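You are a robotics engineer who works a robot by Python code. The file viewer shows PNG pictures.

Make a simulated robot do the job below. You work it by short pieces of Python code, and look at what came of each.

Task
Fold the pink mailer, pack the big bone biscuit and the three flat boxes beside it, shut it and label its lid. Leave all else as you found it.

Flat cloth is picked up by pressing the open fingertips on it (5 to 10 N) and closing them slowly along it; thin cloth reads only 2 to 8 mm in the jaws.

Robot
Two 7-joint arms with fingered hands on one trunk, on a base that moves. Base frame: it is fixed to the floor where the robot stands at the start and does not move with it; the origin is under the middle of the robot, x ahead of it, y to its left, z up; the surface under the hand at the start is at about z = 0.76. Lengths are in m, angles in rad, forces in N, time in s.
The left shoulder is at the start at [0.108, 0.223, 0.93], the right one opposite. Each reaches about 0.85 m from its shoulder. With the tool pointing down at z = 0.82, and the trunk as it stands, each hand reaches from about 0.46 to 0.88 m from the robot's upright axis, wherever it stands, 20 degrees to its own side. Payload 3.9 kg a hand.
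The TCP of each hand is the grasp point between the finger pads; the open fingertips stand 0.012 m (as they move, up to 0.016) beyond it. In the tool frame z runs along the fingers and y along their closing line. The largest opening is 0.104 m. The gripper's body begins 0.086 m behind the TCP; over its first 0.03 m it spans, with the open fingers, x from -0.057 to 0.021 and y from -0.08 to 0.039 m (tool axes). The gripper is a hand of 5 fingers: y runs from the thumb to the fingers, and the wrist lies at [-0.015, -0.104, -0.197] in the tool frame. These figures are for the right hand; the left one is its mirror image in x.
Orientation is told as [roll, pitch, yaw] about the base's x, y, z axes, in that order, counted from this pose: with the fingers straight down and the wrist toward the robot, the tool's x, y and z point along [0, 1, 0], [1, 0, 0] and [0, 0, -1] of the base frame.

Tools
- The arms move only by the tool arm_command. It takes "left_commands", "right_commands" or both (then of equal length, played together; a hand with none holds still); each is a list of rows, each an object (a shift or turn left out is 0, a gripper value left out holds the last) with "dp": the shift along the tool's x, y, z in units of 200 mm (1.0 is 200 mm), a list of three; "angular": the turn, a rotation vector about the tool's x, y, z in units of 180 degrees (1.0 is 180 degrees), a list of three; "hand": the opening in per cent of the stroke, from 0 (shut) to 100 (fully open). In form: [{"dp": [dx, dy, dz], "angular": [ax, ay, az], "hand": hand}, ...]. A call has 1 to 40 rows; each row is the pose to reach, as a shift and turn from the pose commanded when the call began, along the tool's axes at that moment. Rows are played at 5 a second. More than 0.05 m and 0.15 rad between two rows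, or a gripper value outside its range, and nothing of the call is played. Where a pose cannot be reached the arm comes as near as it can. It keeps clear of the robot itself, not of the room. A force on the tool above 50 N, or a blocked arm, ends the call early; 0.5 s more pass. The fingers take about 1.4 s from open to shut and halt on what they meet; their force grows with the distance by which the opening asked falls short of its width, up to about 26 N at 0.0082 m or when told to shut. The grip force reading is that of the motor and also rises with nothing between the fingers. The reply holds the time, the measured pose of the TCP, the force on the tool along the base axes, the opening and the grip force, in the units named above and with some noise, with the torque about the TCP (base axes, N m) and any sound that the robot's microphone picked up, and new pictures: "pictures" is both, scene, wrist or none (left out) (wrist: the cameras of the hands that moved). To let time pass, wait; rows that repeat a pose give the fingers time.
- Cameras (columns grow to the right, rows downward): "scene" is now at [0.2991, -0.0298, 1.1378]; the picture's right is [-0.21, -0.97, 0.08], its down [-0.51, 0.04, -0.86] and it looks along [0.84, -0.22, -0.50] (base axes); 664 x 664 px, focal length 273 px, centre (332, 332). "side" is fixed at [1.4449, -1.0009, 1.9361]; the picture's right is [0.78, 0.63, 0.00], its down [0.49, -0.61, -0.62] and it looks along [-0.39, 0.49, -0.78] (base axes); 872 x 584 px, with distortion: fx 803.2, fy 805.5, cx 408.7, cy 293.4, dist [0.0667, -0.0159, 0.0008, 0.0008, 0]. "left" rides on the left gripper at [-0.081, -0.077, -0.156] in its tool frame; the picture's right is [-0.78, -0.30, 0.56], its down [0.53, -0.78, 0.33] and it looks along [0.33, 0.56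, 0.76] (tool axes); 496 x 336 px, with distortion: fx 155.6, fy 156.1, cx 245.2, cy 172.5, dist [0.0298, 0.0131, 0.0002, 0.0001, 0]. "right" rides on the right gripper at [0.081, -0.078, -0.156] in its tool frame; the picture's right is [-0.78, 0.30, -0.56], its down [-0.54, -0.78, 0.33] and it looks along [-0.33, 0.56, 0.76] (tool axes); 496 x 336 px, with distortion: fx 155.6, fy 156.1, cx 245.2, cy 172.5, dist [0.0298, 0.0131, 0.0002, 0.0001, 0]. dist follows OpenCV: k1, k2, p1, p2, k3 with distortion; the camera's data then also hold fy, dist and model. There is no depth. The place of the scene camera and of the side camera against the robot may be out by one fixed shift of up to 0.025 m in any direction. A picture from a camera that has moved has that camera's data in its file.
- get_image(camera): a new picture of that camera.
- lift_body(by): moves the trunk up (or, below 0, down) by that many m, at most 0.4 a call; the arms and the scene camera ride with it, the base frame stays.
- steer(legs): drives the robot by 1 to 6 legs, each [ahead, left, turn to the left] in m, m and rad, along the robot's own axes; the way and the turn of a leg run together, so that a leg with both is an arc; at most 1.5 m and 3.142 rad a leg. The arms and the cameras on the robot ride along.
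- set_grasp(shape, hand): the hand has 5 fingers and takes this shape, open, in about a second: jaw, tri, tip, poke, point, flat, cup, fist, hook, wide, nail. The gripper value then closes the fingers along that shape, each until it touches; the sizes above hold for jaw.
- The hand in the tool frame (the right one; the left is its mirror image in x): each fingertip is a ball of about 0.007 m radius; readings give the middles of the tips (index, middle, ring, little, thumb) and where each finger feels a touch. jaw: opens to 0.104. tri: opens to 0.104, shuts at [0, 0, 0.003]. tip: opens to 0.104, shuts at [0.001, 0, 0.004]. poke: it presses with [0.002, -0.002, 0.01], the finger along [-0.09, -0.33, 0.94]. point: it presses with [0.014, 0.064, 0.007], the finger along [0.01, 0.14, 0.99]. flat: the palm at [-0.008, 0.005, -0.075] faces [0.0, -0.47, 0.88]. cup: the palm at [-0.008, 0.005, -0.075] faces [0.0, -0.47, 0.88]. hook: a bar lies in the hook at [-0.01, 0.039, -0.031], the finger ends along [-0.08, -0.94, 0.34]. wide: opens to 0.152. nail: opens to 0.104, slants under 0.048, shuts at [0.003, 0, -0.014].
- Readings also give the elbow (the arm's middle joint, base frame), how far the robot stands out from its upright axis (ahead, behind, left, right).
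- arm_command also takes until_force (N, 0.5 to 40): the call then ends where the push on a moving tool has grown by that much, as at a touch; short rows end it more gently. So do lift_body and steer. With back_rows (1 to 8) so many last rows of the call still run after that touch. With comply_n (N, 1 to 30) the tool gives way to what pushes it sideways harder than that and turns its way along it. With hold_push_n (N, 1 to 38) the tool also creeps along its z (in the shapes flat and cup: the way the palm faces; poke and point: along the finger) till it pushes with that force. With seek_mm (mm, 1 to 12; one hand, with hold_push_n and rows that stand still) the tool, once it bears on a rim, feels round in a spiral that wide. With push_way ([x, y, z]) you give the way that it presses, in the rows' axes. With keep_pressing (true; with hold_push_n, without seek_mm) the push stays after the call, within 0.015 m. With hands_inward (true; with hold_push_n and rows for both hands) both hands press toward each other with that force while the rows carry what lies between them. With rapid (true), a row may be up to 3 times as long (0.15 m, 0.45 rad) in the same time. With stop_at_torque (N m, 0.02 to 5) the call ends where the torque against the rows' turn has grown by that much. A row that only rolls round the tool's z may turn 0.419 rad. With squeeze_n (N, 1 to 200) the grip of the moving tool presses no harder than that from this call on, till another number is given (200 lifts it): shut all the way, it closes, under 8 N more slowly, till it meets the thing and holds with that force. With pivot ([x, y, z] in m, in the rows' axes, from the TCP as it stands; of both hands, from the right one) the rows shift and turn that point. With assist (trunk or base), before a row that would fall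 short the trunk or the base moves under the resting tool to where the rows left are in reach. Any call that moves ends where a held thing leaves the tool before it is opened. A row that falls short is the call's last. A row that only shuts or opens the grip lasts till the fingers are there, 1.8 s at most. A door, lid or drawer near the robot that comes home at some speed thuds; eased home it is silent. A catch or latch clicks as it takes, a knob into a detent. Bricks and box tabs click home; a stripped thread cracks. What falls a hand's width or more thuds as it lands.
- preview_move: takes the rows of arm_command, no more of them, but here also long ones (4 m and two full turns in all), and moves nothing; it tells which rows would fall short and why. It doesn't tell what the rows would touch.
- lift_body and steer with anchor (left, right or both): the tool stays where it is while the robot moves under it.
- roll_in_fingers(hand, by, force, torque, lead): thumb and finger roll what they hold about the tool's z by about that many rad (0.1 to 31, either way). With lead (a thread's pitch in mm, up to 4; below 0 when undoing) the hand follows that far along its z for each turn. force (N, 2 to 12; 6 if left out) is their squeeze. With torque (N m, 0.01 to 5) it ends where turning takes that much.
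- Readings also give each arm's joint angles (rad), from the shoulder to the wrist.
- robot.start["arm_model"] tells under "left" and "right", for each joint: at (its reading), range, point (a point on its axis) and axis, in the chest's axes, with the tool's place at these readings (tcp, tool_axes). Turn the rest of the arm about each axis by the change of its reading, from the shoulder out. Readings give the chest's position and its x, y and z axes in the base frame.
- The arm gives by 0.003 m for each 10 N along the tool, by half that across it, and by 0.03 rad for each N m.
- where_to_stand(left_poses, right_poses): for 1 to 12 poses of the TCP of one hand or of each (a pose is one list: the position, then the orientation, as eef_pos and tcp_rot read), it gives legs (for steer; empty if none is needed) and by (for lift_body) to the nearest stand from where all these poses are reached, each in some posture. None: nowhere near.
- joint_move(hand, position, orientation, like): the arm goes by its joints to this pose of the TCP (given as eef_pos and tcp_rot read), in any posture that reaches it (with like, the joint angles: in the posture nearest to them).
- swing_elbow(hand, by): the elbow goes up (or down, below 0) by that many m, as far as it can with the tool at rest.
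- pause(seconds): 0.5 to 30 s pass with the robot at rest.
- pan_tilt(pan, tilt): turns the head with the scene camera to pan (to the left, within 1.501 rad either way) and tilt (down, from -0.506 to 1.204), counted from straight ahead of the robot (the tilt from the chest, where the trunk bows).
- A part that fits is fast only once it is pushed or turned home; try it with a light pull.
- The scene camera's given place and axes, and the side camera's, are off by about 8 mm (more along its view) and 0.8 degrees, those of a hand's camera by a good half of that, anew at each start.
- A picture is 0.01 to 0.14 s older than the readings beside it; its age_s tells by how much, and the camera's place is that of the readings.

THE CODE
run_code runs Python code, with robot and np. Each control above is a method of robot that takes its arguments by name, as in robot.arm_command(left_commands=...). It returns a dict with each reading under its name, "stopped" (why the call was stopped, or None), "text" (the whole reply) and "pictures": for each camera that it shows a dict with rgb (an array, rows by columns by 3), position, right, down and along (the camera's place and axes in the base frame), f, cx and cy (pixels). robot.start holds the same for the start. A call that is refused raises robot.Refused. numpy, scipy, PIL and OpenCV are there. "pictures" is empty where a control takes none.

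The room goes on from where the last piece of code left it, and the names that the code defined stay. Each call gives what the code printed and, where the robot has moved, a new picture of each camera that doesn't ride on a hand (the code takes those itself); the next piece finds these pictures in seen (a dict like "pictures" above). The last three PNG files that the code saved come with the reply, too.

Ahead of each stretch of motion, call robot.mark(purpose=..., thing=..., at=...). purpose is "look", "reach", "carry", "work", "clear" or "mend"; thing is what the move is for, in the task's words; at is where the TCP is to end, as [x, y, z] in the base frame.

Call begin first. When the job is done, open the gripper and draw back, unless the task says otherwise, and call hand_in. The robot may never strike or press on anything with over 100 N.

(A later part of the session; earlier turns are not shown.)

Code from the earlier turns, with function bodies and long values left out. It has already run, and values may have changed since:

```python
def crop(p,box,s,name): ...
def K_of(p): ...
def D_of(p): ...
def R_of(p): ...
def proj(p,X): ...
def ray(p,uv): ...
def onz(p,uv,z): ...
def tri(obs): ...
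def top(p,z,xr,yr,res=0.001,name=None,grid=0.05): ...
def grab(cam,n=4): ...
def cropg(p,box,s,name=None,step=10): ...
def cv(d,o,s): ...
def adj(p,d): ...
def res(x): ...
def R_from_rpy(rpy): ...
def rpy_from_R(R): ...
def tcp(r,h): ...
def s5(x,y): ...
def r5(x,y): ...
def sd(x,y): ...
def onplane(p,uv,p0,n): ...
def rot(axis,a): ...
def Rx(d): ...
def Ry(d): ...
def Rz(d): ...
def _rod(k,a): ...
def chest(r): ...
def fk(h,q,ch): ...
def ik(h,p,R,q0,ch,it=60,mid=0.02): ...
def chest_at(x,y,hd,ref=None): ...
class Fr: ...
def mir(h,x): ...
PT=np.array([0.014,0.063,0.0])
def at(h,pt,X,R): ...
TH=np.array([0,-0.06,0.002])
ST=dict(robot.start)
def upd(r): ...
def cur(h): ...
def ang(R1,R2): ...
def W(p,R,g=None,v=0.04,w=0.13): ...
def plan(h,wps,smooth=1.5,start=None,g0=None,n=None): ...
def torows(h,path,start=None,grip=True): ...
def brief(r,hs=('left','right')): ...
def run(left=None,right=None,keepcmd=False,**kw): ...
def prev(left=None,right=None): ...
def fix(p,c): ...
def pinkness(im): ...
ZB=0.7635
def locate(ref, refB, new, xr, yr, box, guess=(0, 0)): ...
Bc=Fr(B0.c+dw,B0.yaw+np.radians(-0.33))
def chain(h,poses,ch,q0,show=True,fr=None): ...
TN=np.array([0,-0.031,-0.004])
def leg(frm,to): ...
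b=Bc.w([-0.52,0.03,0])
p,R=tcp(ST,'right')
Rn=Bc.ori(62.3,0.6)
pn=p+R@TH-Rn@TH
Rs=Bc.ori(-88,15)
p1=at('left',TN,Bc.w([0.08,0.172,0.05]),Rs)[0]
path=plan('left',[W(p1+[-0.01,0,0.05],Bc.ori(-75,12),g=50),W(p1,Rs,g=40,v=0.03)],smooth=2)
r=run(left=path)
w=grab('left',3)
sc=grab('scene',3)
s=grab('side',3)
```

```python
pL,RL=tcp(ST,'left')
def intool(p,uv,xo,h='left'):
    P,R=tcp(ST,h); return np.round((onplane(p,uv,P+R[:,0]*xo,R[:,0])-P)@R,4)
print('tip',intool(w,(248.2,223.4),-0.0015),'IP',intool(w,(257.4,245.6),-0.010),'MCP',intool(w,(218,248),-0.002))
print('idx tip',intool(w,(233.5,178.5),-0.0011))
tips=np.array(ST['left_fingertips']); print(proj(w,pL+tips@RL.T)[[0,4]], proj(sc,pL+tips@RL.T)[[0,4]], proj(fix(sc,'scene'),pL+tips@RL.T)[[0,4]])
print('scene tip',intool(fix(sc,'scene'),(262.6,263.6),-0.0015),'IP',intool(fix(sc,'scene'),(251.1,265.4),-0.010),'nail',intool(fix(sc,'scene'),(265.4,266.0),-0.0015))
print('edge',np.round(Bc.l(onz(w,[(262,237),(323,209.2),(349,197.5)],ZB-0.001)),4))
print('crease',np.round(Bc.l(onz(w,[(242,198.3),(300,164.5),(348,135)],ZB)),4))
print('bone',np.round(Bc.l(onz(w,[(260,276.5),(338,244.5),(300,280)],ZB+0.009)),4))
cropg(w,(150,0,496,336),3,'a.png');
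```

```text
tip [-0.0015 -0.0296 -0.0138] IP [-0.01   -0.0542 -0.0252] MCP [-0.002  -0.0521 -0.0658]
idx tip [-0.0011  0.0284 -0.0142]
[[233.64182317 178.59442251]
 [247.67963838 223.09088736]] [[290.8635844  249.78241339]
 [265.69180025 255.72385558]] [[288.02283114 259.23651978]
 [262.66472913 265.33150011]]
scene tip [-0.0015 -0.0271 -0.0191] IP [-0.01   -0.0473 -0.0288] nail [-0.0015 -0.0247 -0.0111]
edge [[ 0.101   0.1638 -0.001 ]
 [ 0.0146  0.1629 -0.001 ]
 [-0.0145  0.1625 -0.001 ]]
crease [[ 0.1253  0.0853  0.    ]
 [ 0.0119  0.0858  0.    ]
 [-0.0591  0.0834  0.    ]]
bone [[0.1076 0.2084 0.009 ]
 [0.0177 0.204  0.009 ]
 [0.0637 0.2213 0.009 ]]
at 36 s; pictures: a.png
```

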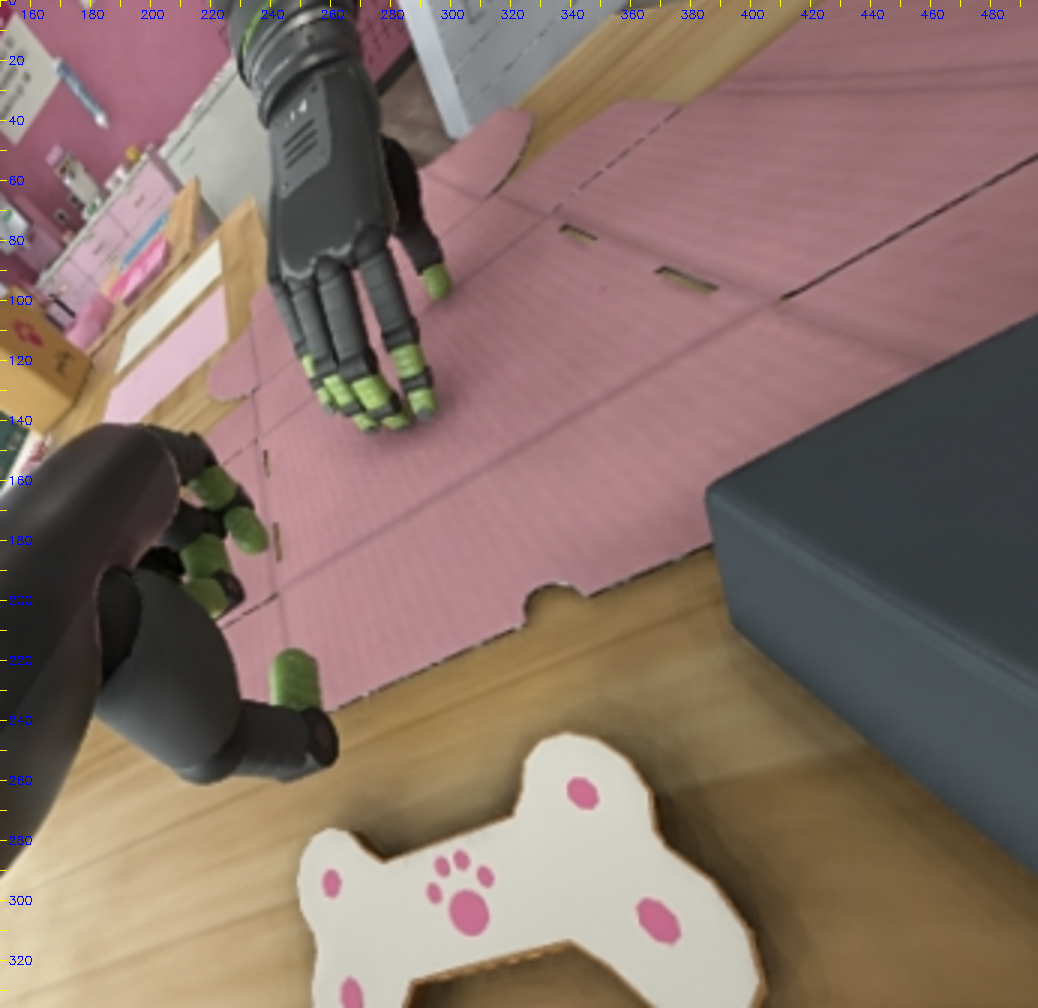

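```python
TNg=np.array([0.001,-0.039,-0.007])
p2=at('left',TNg,Bc.w([0.06,0.177,0.014]),Rs)[0]
robot.mark(purpose='reach',thing='pink mailer front wall',at=p2.tolist())
r=run(left=plan('left',[W(p2,Rs,g=60,v=0.012)],smooth=1.5),keepcmd=True); print(r['left_fingertips'])
w=grab('left',3); sc=grab('scene',3)
cropg(w,(180,150,320,290),7,'a.png'); cropg(sc,(210,240,320,320),10,'b.png');
pL,RL=tcp(ST,'left'); tips=np.array(ST['left_fingertips']); print(Bc.l(pL+RL@tips[4]),Bc.l(pL+RL@tips[0]))
```

```text
t 38.5 stopped: None
  left [ 0.7638 -0.1265  0.782 ] [ 0.002 -0.264 -1.658] F [0.0, 0.2, 0.1] M [0.03, 0.02, -0.04] gap 0.062 0.0 q [ 1.17  0.5  -0.92  1.11  1.82 -1.27 -1.21]
  | right_still pressing with: 7
  | right_touch: [-, [-0.0088, 0.0621, 0.0118], -, -, [0.0043, -0.061, 0.009]]
  | left joints allow a turn about the tool's z of: [0.873, -4.014]
[[0.0003, 0.0383, -0.0037], [0.0088, -0.0038, -0.0466], [0.0246, -0.0064, -0.056], [0.0362, -0.0093, -0.0628], [0.0003, -0.0389, -0.0036]]
[0.05940331 0.17470244 0.01182512] [0.06186562 0.10024391 0.03206654]
at 39 s; pictures: scene, side, a.png, b.png
```

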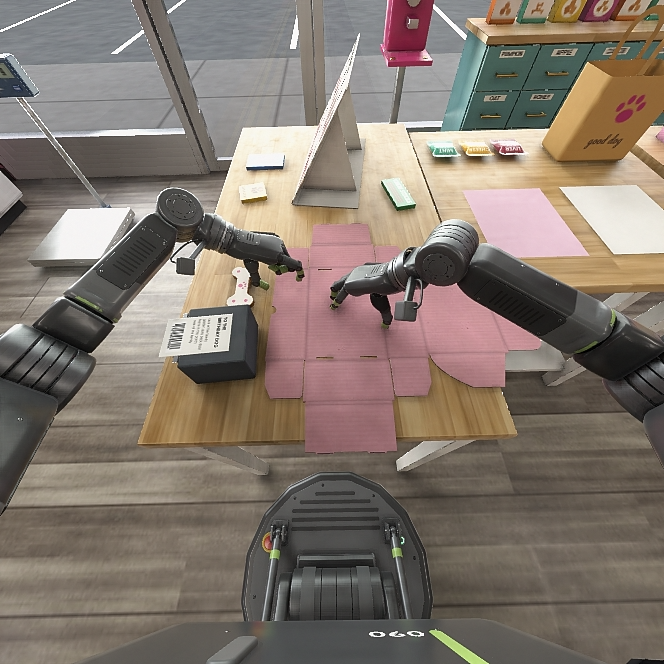

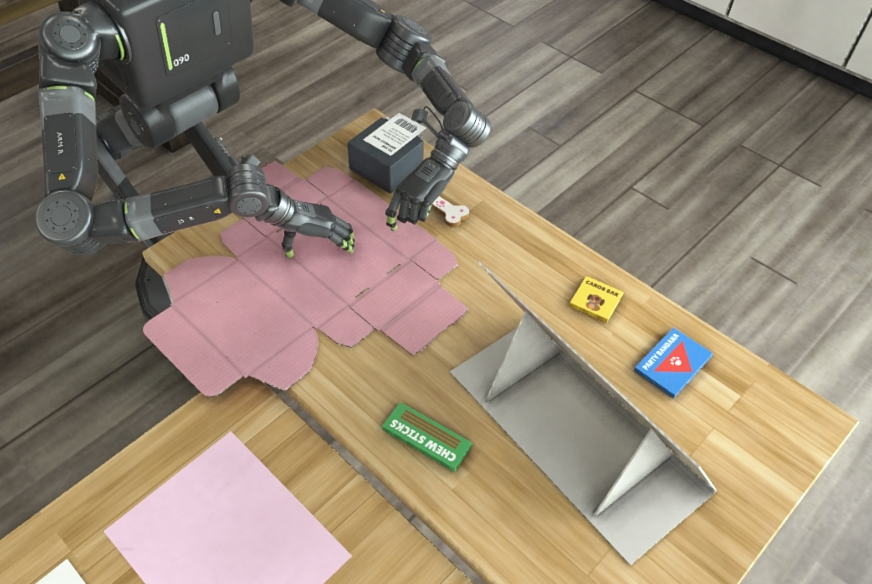

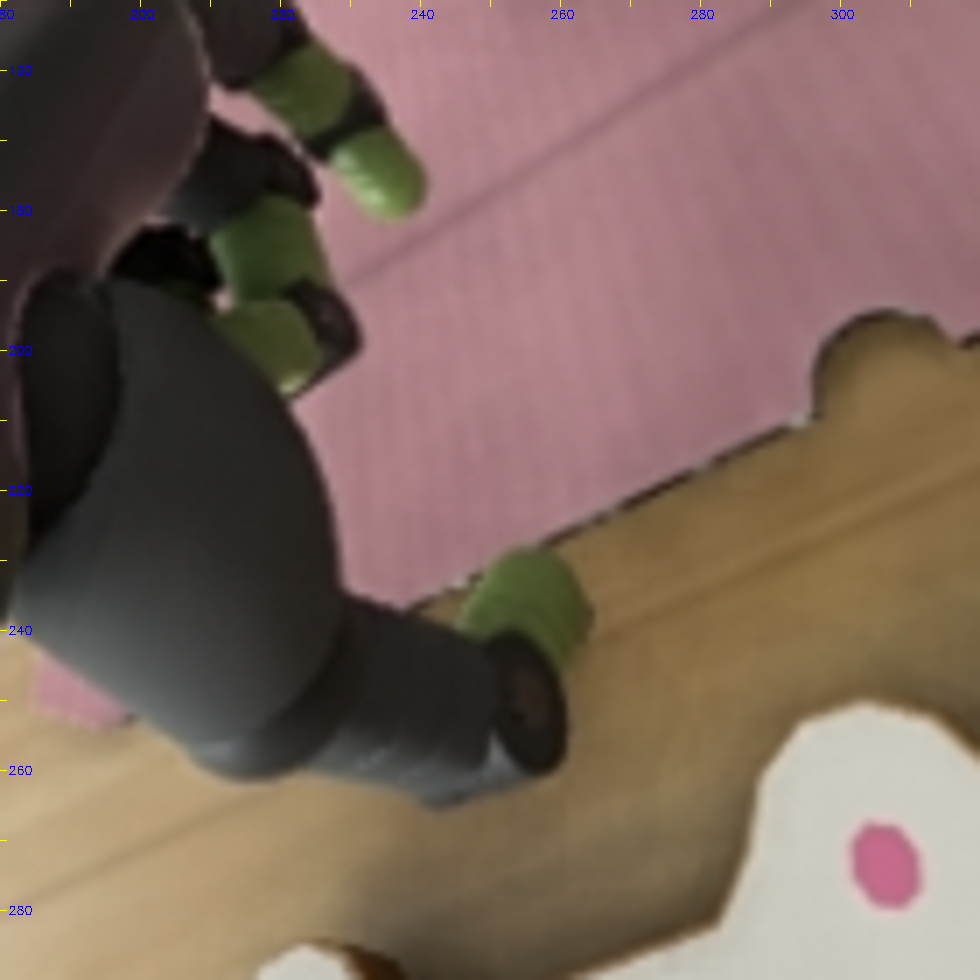

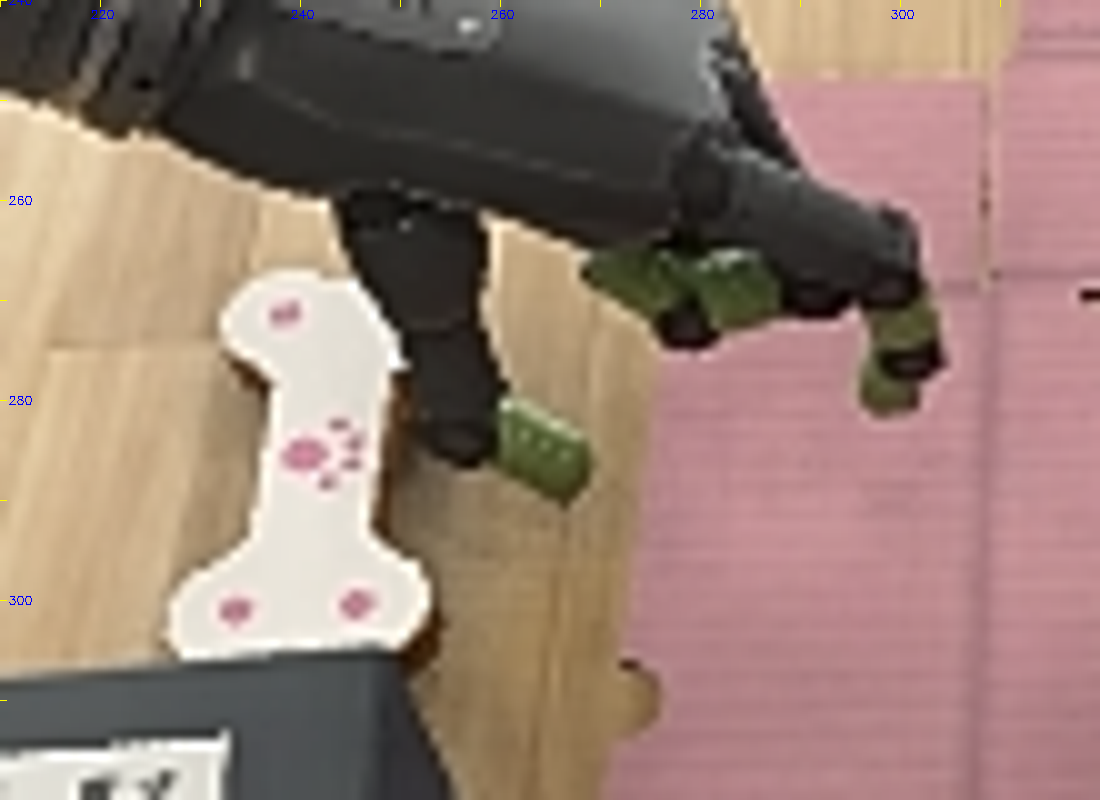

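```python
def c7(x,y): return (180+x/7,150+y/7)
print('edge',np.round(Bc.l(onz(w,[c7(420,606),c7(600,517),c7(790,425)],ZB-0.001)),4))
TL=np.array([0.0003,-0.0389,-0.0036])
def tp(h,pt,X,R): return (np.array(X)-R@np.array(pt),R)
Rs2=Bc.ori(-88,18)
dn=(Rs.T@np.array([0,0,-1.])).tolist()
robot.mark(purpose='work',thing='pink mailer front wall',at=tp('left',TL,Bc.w([0.06,0.1625,0.006]),Rs2)[0].tolist())
pa=tp('left',TL,Bc.w([0.0595,0.175,0.0095]),Rs2)
r=run(left=plan('left',[W(*pa,w=0.02)],n=4),hold_push_n=2.5,push_way=dn)
pL,RL=tcp(ST,'left'); tips=np.array(ST['left_fingertips']); print(tips[4],Bc.l(pL+RL@tips[4]))
```

```text
edge [[ 0.0885  0.1632 -0.001 ]
 [ 0.0503  0.1628 -0.001 ]
 [ 0.0155  0.1627 -0.001 ]]
t 39.9 stopped: None
  left [ 0.7614 -0.1272  0.7797] [-0.002 -0.311 -1.658] F [0.5, 0.5, 0.0] M [-0.01, -0.01, 0.0] gap 0.062 0.0 q [ 1.14  0.5  -0.89  1.1   1.85 -1.27 -1.24]
  | right_still pressing with: 7
  | right_touch: [-, [-0.009, 0.062, 0.0121], -, -, [0.0046, -0.0604, 0.0092]]
  | left joints allow a turn about the tool's z of: [0.873, -4.189]
[ 0.0003 -0.0389 -0.0036] [0.0571308  0.17336375 0.0077229 ]
at 40 s; pictures: scene, side
```

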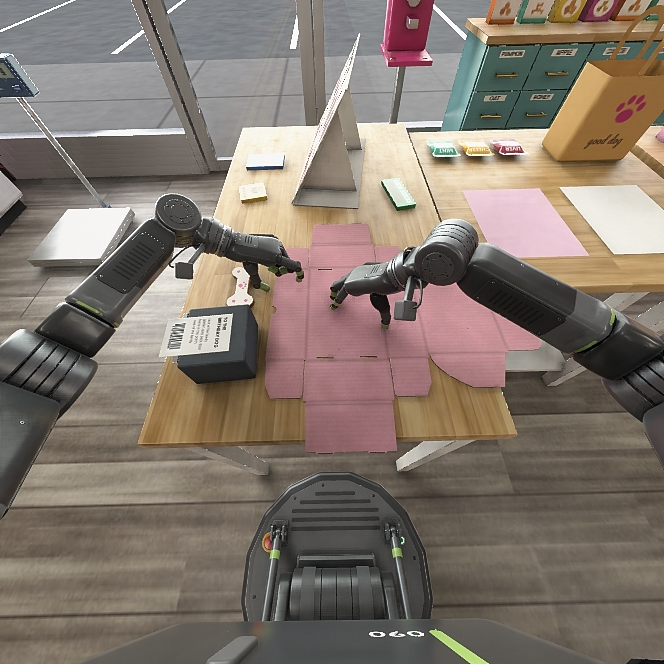

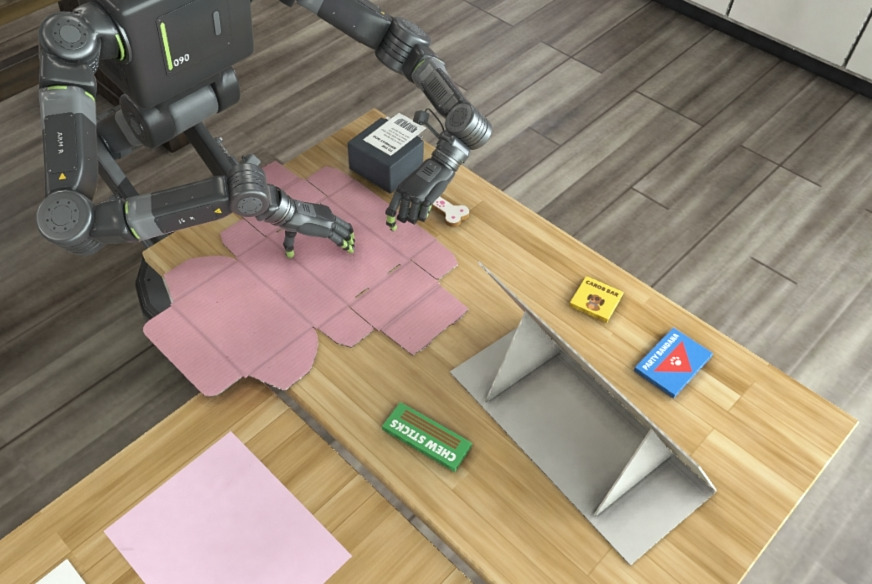

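```python
def dn_(h): return (cur(h)[1].T@np.array([0,0,-1.])).tolist()
def tipw(h,i,fr=None):
    P,R=tcp(ST,h); x=P+R@np.array(ST[h+'_fingertips'][i]); return np.round((fr or Bc).l(x),4)
p,R=cur('left')
r=run(left=[(p,R,60.)]*5,hold_push_n=3,push_way=dn_('left'))
print(ST['left_fingertips'][4],tipw('left',4))
```

```text
t 43.2 stopped: None
  left [ 0.762  -0.1258  0.7773] [-0.003 -0.308 -1.655] F [0.2, 2.7, 3.8] M [0.19, -0.03, 0.02] gap 0.062 0.1 q [ 1.14  0.5  -0.89  1.1   1.84 -1.27 -1.24]
  | left_mean force: [0.08, 0.8, 1.92]
  | left_touch: [-, -, -, -, [0.0036, -0.0389, 0.0057]]
  | right_mean force: [1.77, 0.44, 7.19]
  | right_still pressing with: 7
  | right_touch: [-, [-0.0081, 0.063, 0.0116], -, -, [0.0046, -0.0613, 0.0078]]
  | left joints allow a turn about the tool's z of: [0.873, -4.189]
[0.0003, -0.0389, -0.0036] [0.0574 0.1748 0.0054]
at 43 s; pictures: scene, side
```

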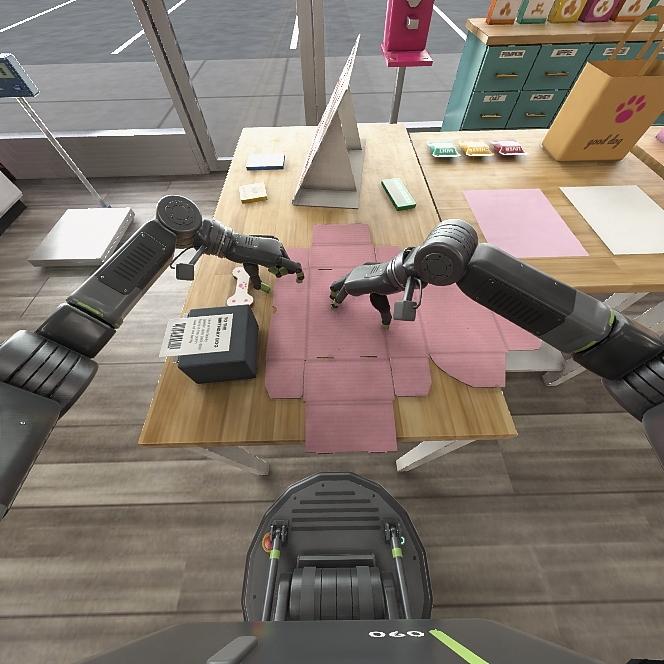

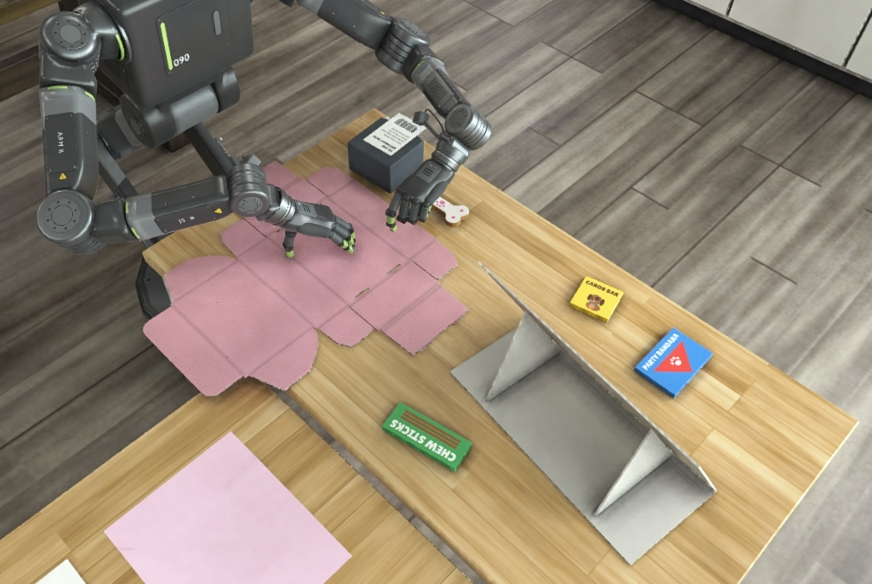

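```python
p,R=cur('left')
r=run(left=plan('left',[W(p+Bc.R@np.array([0,-0.0135,0]),R,v=0.003)],smooth=1),hold_push_n=3,push_way=dn_('left'))
print(ST['left_fingertips'][4],tipw('left',4))
w=grab('left',3); cropg(w,(180,150,320,290),7,'a.png');
```

```text
t 47.0 stopped: None
  left [ 0.7599 -0.1393  0.7781] [ 0.    -0.302 -1.655] F [-0.2, 3.9, 4.9] M [0.2, -0.04, -0.02] gap 0.0621 0.1 q [ 1.14  0.48 -0.9   1.1   1.83 -1.25 -1.22]
  | left_touch: [-, -, -, -, [0.0023, -0.0389, 0.0045]]
  | right_still pressing with: 7
  | right_touch: [-, [-0.0093, 0.0605, 0.0114], -, -, [0.0047, -0.0613, 0.0079]]
  | left joints allow a turn about the tool's z of: [0.873, -4.014]
[0.0006, -0.04, -0.0035] [0.0572 0.1623 0.006 ]
at 47 s; pictures: scene, side, a.png
```

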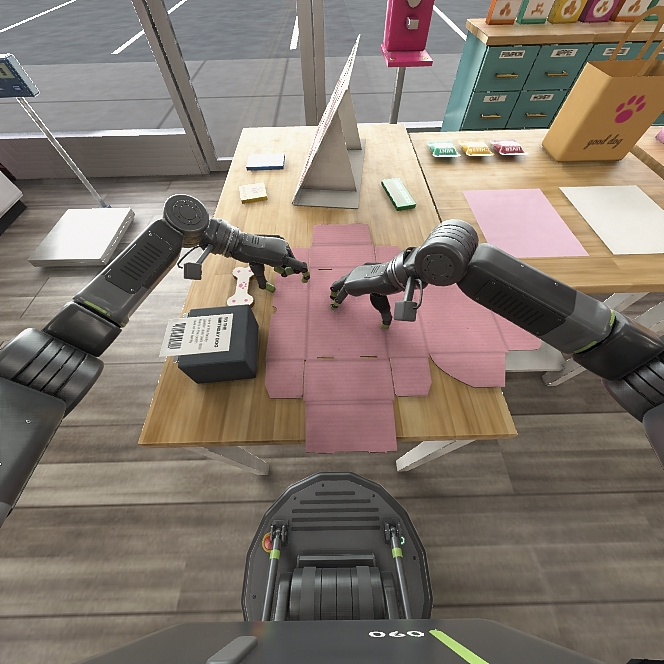

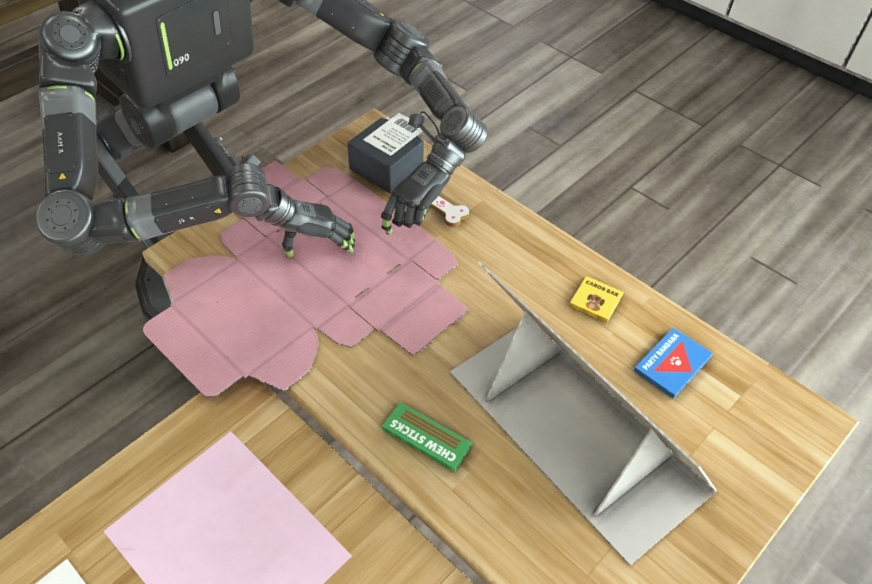

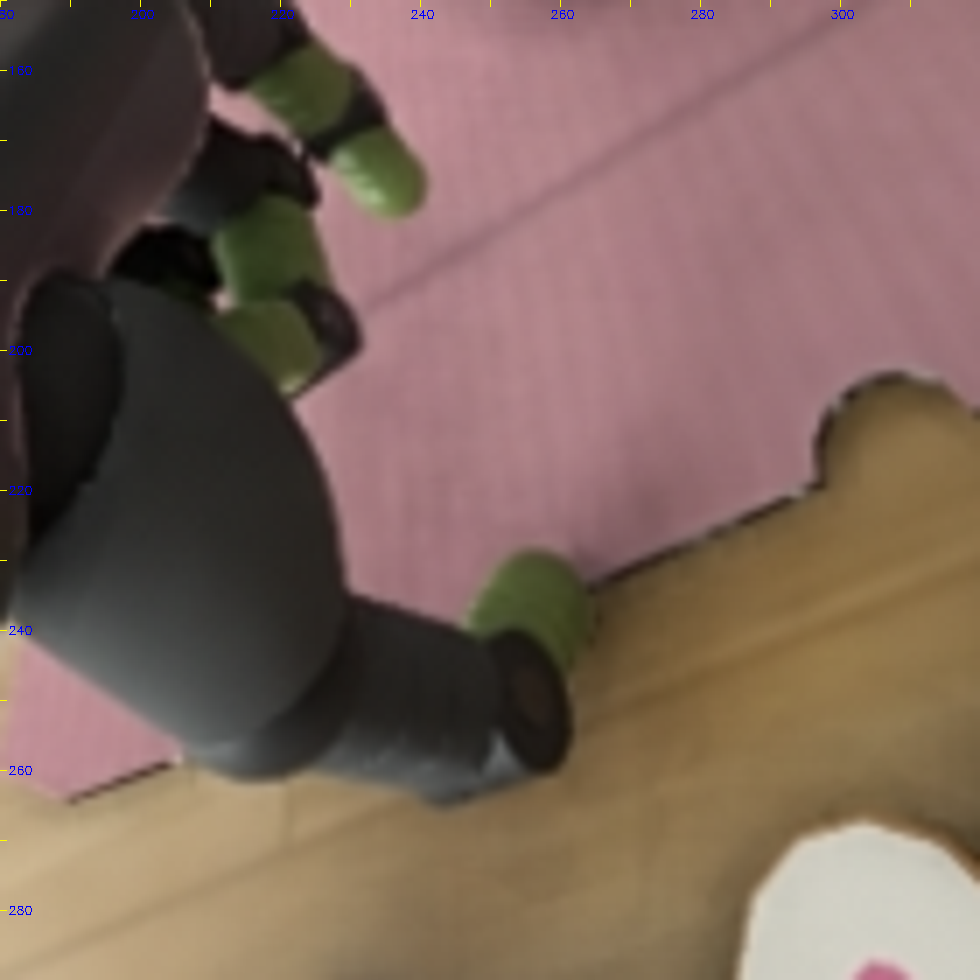

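```python
p,R=cur('left')
N0=Bc.l(p+R@(np.array(ST['left_fingertips'][4])+[0,0,0.0093])); print(N0)
HV=0.084; HZ=-0.001
r0=np.hypot(N0[1]-HV,N0[2]-HZ); th0=np.arctan2(N0[2]-HZ,N0[1]-HV)
wp=[]
for th in np.arange(5,41,5):
    rr=r0-0.0025*th/40
    Nn=np.array([N0[0],HV+rr*np.cos(np.radians(th)),HZ+rr*np.sin(np.radians(th))])
    wp.append(W(p+Bc.R@(Nn-N0),R,v=0.008))
robot.mark(purpose='work',thing='pink mailer front wall',at=wp[-1]['p'].tolist())
r=run(left=plan('left',wp,smooth=1),keepcmd=True)
print(ST['left_fingertips'][4],tipw('left',4),ST['right_contact_force'])
w=grab('left',3); cropg(w,(150,60,496,336),3.5,'a.png');
```

```text
[ 0.0573318   0.1595091  -0.00283472]
t 49.2 stopped: None
  left [ 0.7568 -0.1574  0.8244] [-0.002 -0.312 -1.657] F [0.3, 0.5, 0.1] M [0.01, 0.01, 0.01] gap 0.062 0.0 q [ 1.2   0.47 -0.88  1.18  1.81 -1.27 -1.1 ]
  | right_still pressing with: 7
  | right_touch: [-, [-0.0093, 0.0624, 0.0099], -, -, [0.005, -0.0619, 0.0076]]
  | left joints allow a turn about the tool's z of: [1.047, -4.014]
[0.001, -0.0382, -0.0039] [0.0569 0.1423 0.0529] [0.2, -0.4, 6.9]
at 49 s; pictures: scene, side, a.png
```

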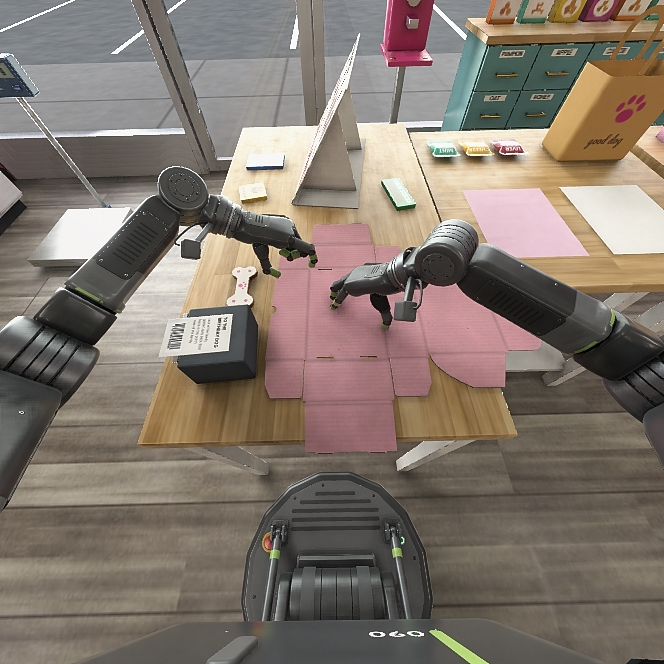

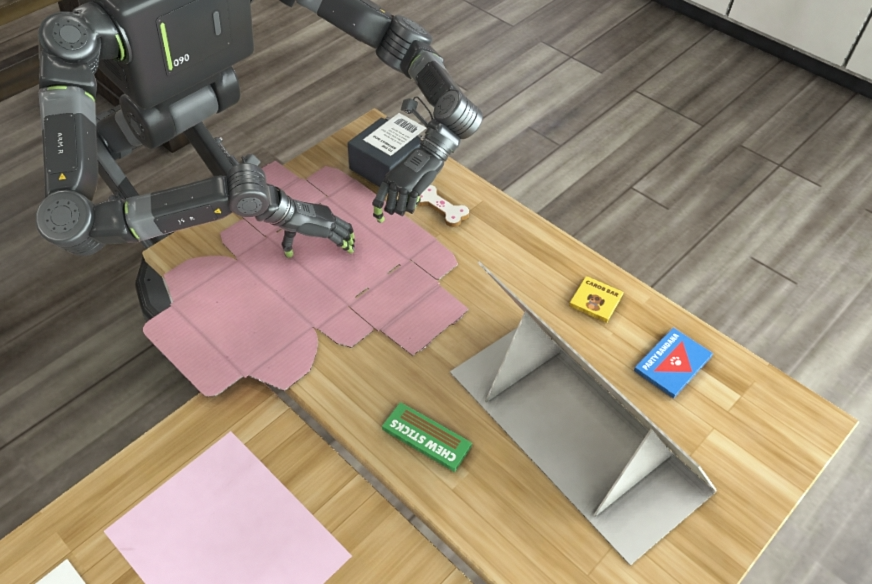

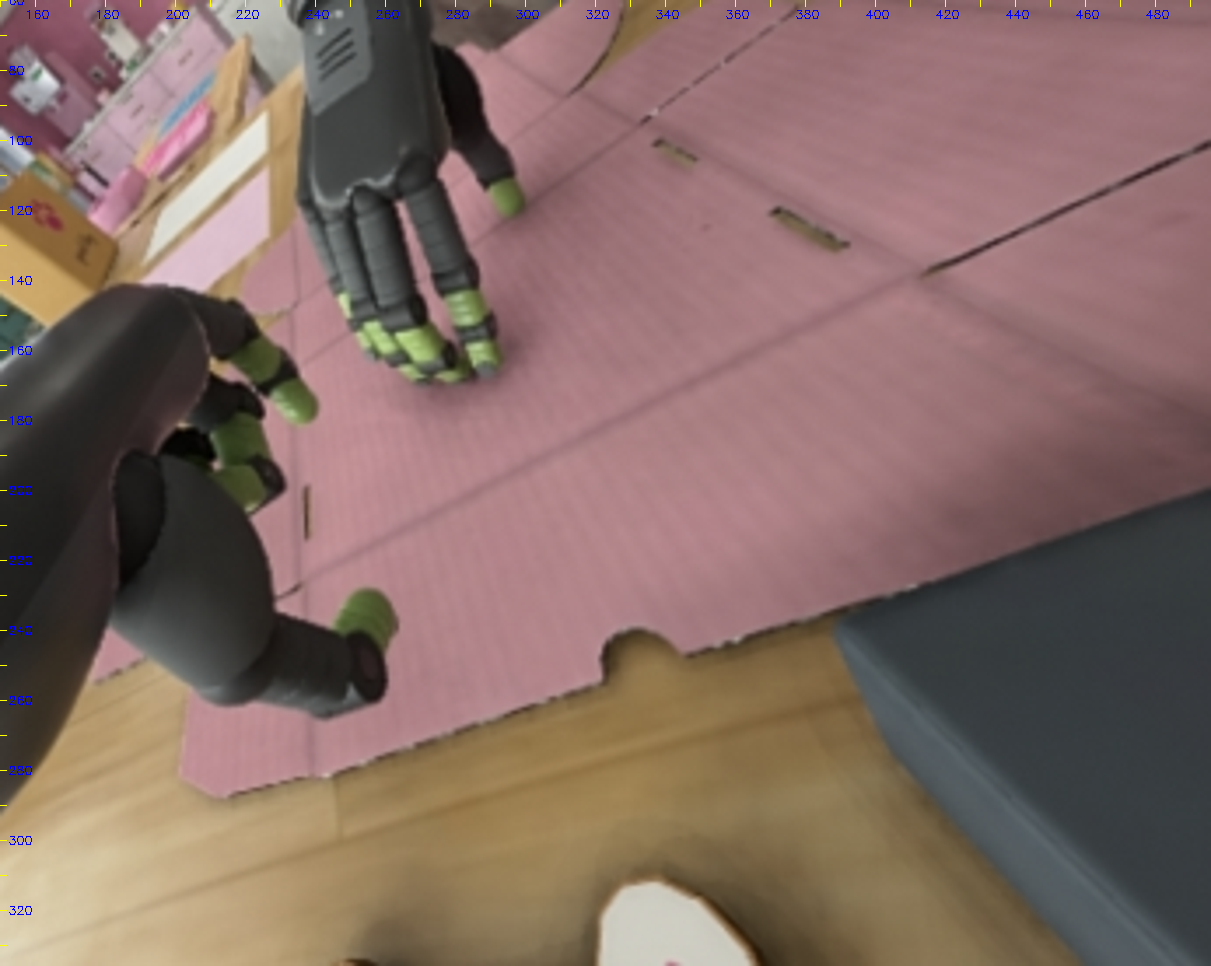

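```python
pL,RL=tcp(ST,'left')
def mount(p,h):
    P,R=tcp(ST,h); return (p['position']-P)@R, R_of(p)@R
mL=mount(w,'left')
def camat(base,m,P,R):
    q=dict(base); q['position']=P+R@m[0]; q['right'],q['down'],q['along']=m[1]@R.T; return q
wprev=camat(w,mL,np.array([0.7599,-0.1393,0.7781]),R_from_rpy([0,-0.302,-1.655]))
print('edge before lift',np.round(Bc.l(onz(wprev,[c7(600,585),c7(820,487),c7(70,802),c7(170,764)],ZB-0.001)),4))
print('crease before',np.round(Bc.l(onz(wprev,[c7(380,302),c7(600,170),c7(800,45)],ZB)),4))
def c35(x,y): return (150+x/3.5,60+y/3.5)
print('edge now',np.round(Bc.l(onz(w,[c35(225,797),c35(330,775),c35(600,683),c35(690,655),c35(900,590)],ZB-0.001)),4))
print('crease now',np.round(Bc.l(onz(w,[c35(302,585),c35(600,440),c35(925,274)],ZB)),4))
a=camat(w,mL,np.array([0.7867,-0.1226,0.8173]),R_from_rpy([0.002,-0.264,-1.658]))
b=camat(w,mL,np.array([0.7638,-0.1265,0.782]),R_from_rpy([0.002,-0.264,-1.658]))
X,e=tri([(a,(150+872/5,100+544/5)),(b,c7(812,420)),(w,c35(601,683))]); print('notch corner',Bc.l(X),e)
X,e=tri([(a,(150+872/5,100+544/5)),(b,c7(812,420))]); print('notch corner',Bc.l(X),e)
for c_,uv in ((a,(150+872/5,100+544/5)),(b,c7(812,420)),(wprev,c7(820,487)),(w,c35(601,683))): print(np.round(Bc.l(onz(c_,uv,ZB-0.001)),4))
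cropg(w,(280,220,360,280),14,'a.png');
```

```text
edge before lift [[ 0.0492  0.162  -0.001 ]
 [ 0.0125  0.162  -0.001 ]
 [ 0.1717  0.157  -0.001 ]
 [ 0.1436  0.1588 -0.001 ]]
crease before [[ 0.0885  0.083   0.    ]
 [ 0.0308  0.0839  0.    ]
 [-0.0135  0.0834  0.    ]]
edge now [[ 0.1698  0.1579 -0.001 ]
 [ 0.1162  0.163  -0.001 ]
 [ 0.0141  0.163  -0.001 ]
 [-0.0115  0.1632 -0.001 ]
 [-0.0595  0.1627 -0.001 ]]
crease now [[ 0.1247  0.0863  0.    ]
 [-0.022   0.0889  0.    ]
 [-0.1219  0.0861  0.    ]]
notch corner [ 0.01413934  0.16258707 -0.00239312] [np.float64(7.57029669955174e-05), np.float64(6.109420234593084e-05), np.float64(6.258470226219156e-05)]
notch corner [ 0.01424684  0.16227603 -0.00291903] [np.float64(3.9867264190046694e-05), np.float64(3.9867264189999877e-05)]
[[ 0.0141  0.1633 -0.001 ]]
[[ 0.0138  0.1633 -0.001 ]]
[[ 0.0125  0.162  -0.001 ]]
[[ 0.0138  0.1631 -0.001 ]]
at 49 s; pictures: a.png
```

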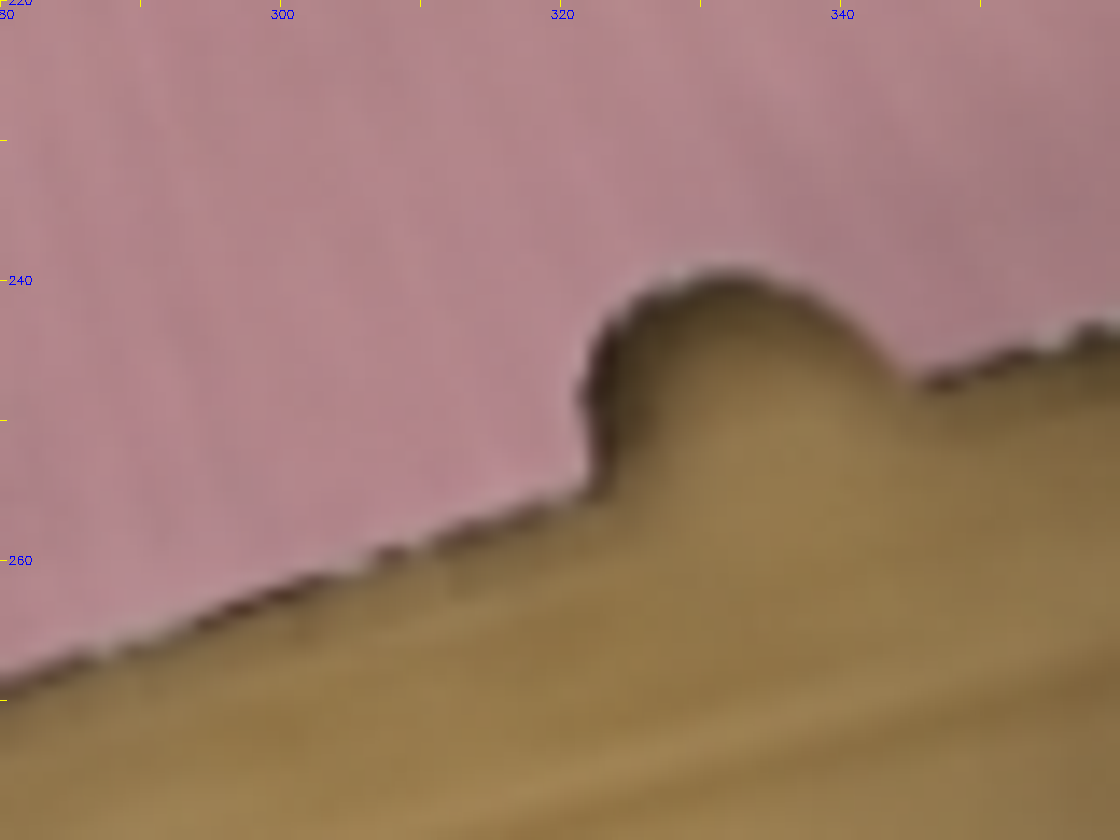

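```python
A2={c:grab(c,4) for c in ['scene','side','left','right']}
cropg(A2['scene'],(255,215,555,465),4.5,'a.png')
cropg(A2['right'],(120,0,496,336),3.4,'b.png')
cropg(A2['side'],(135,150,485,410),4,'c.png');
```

```text
at 52 s; pictures: a.png, b.png, c.png
```

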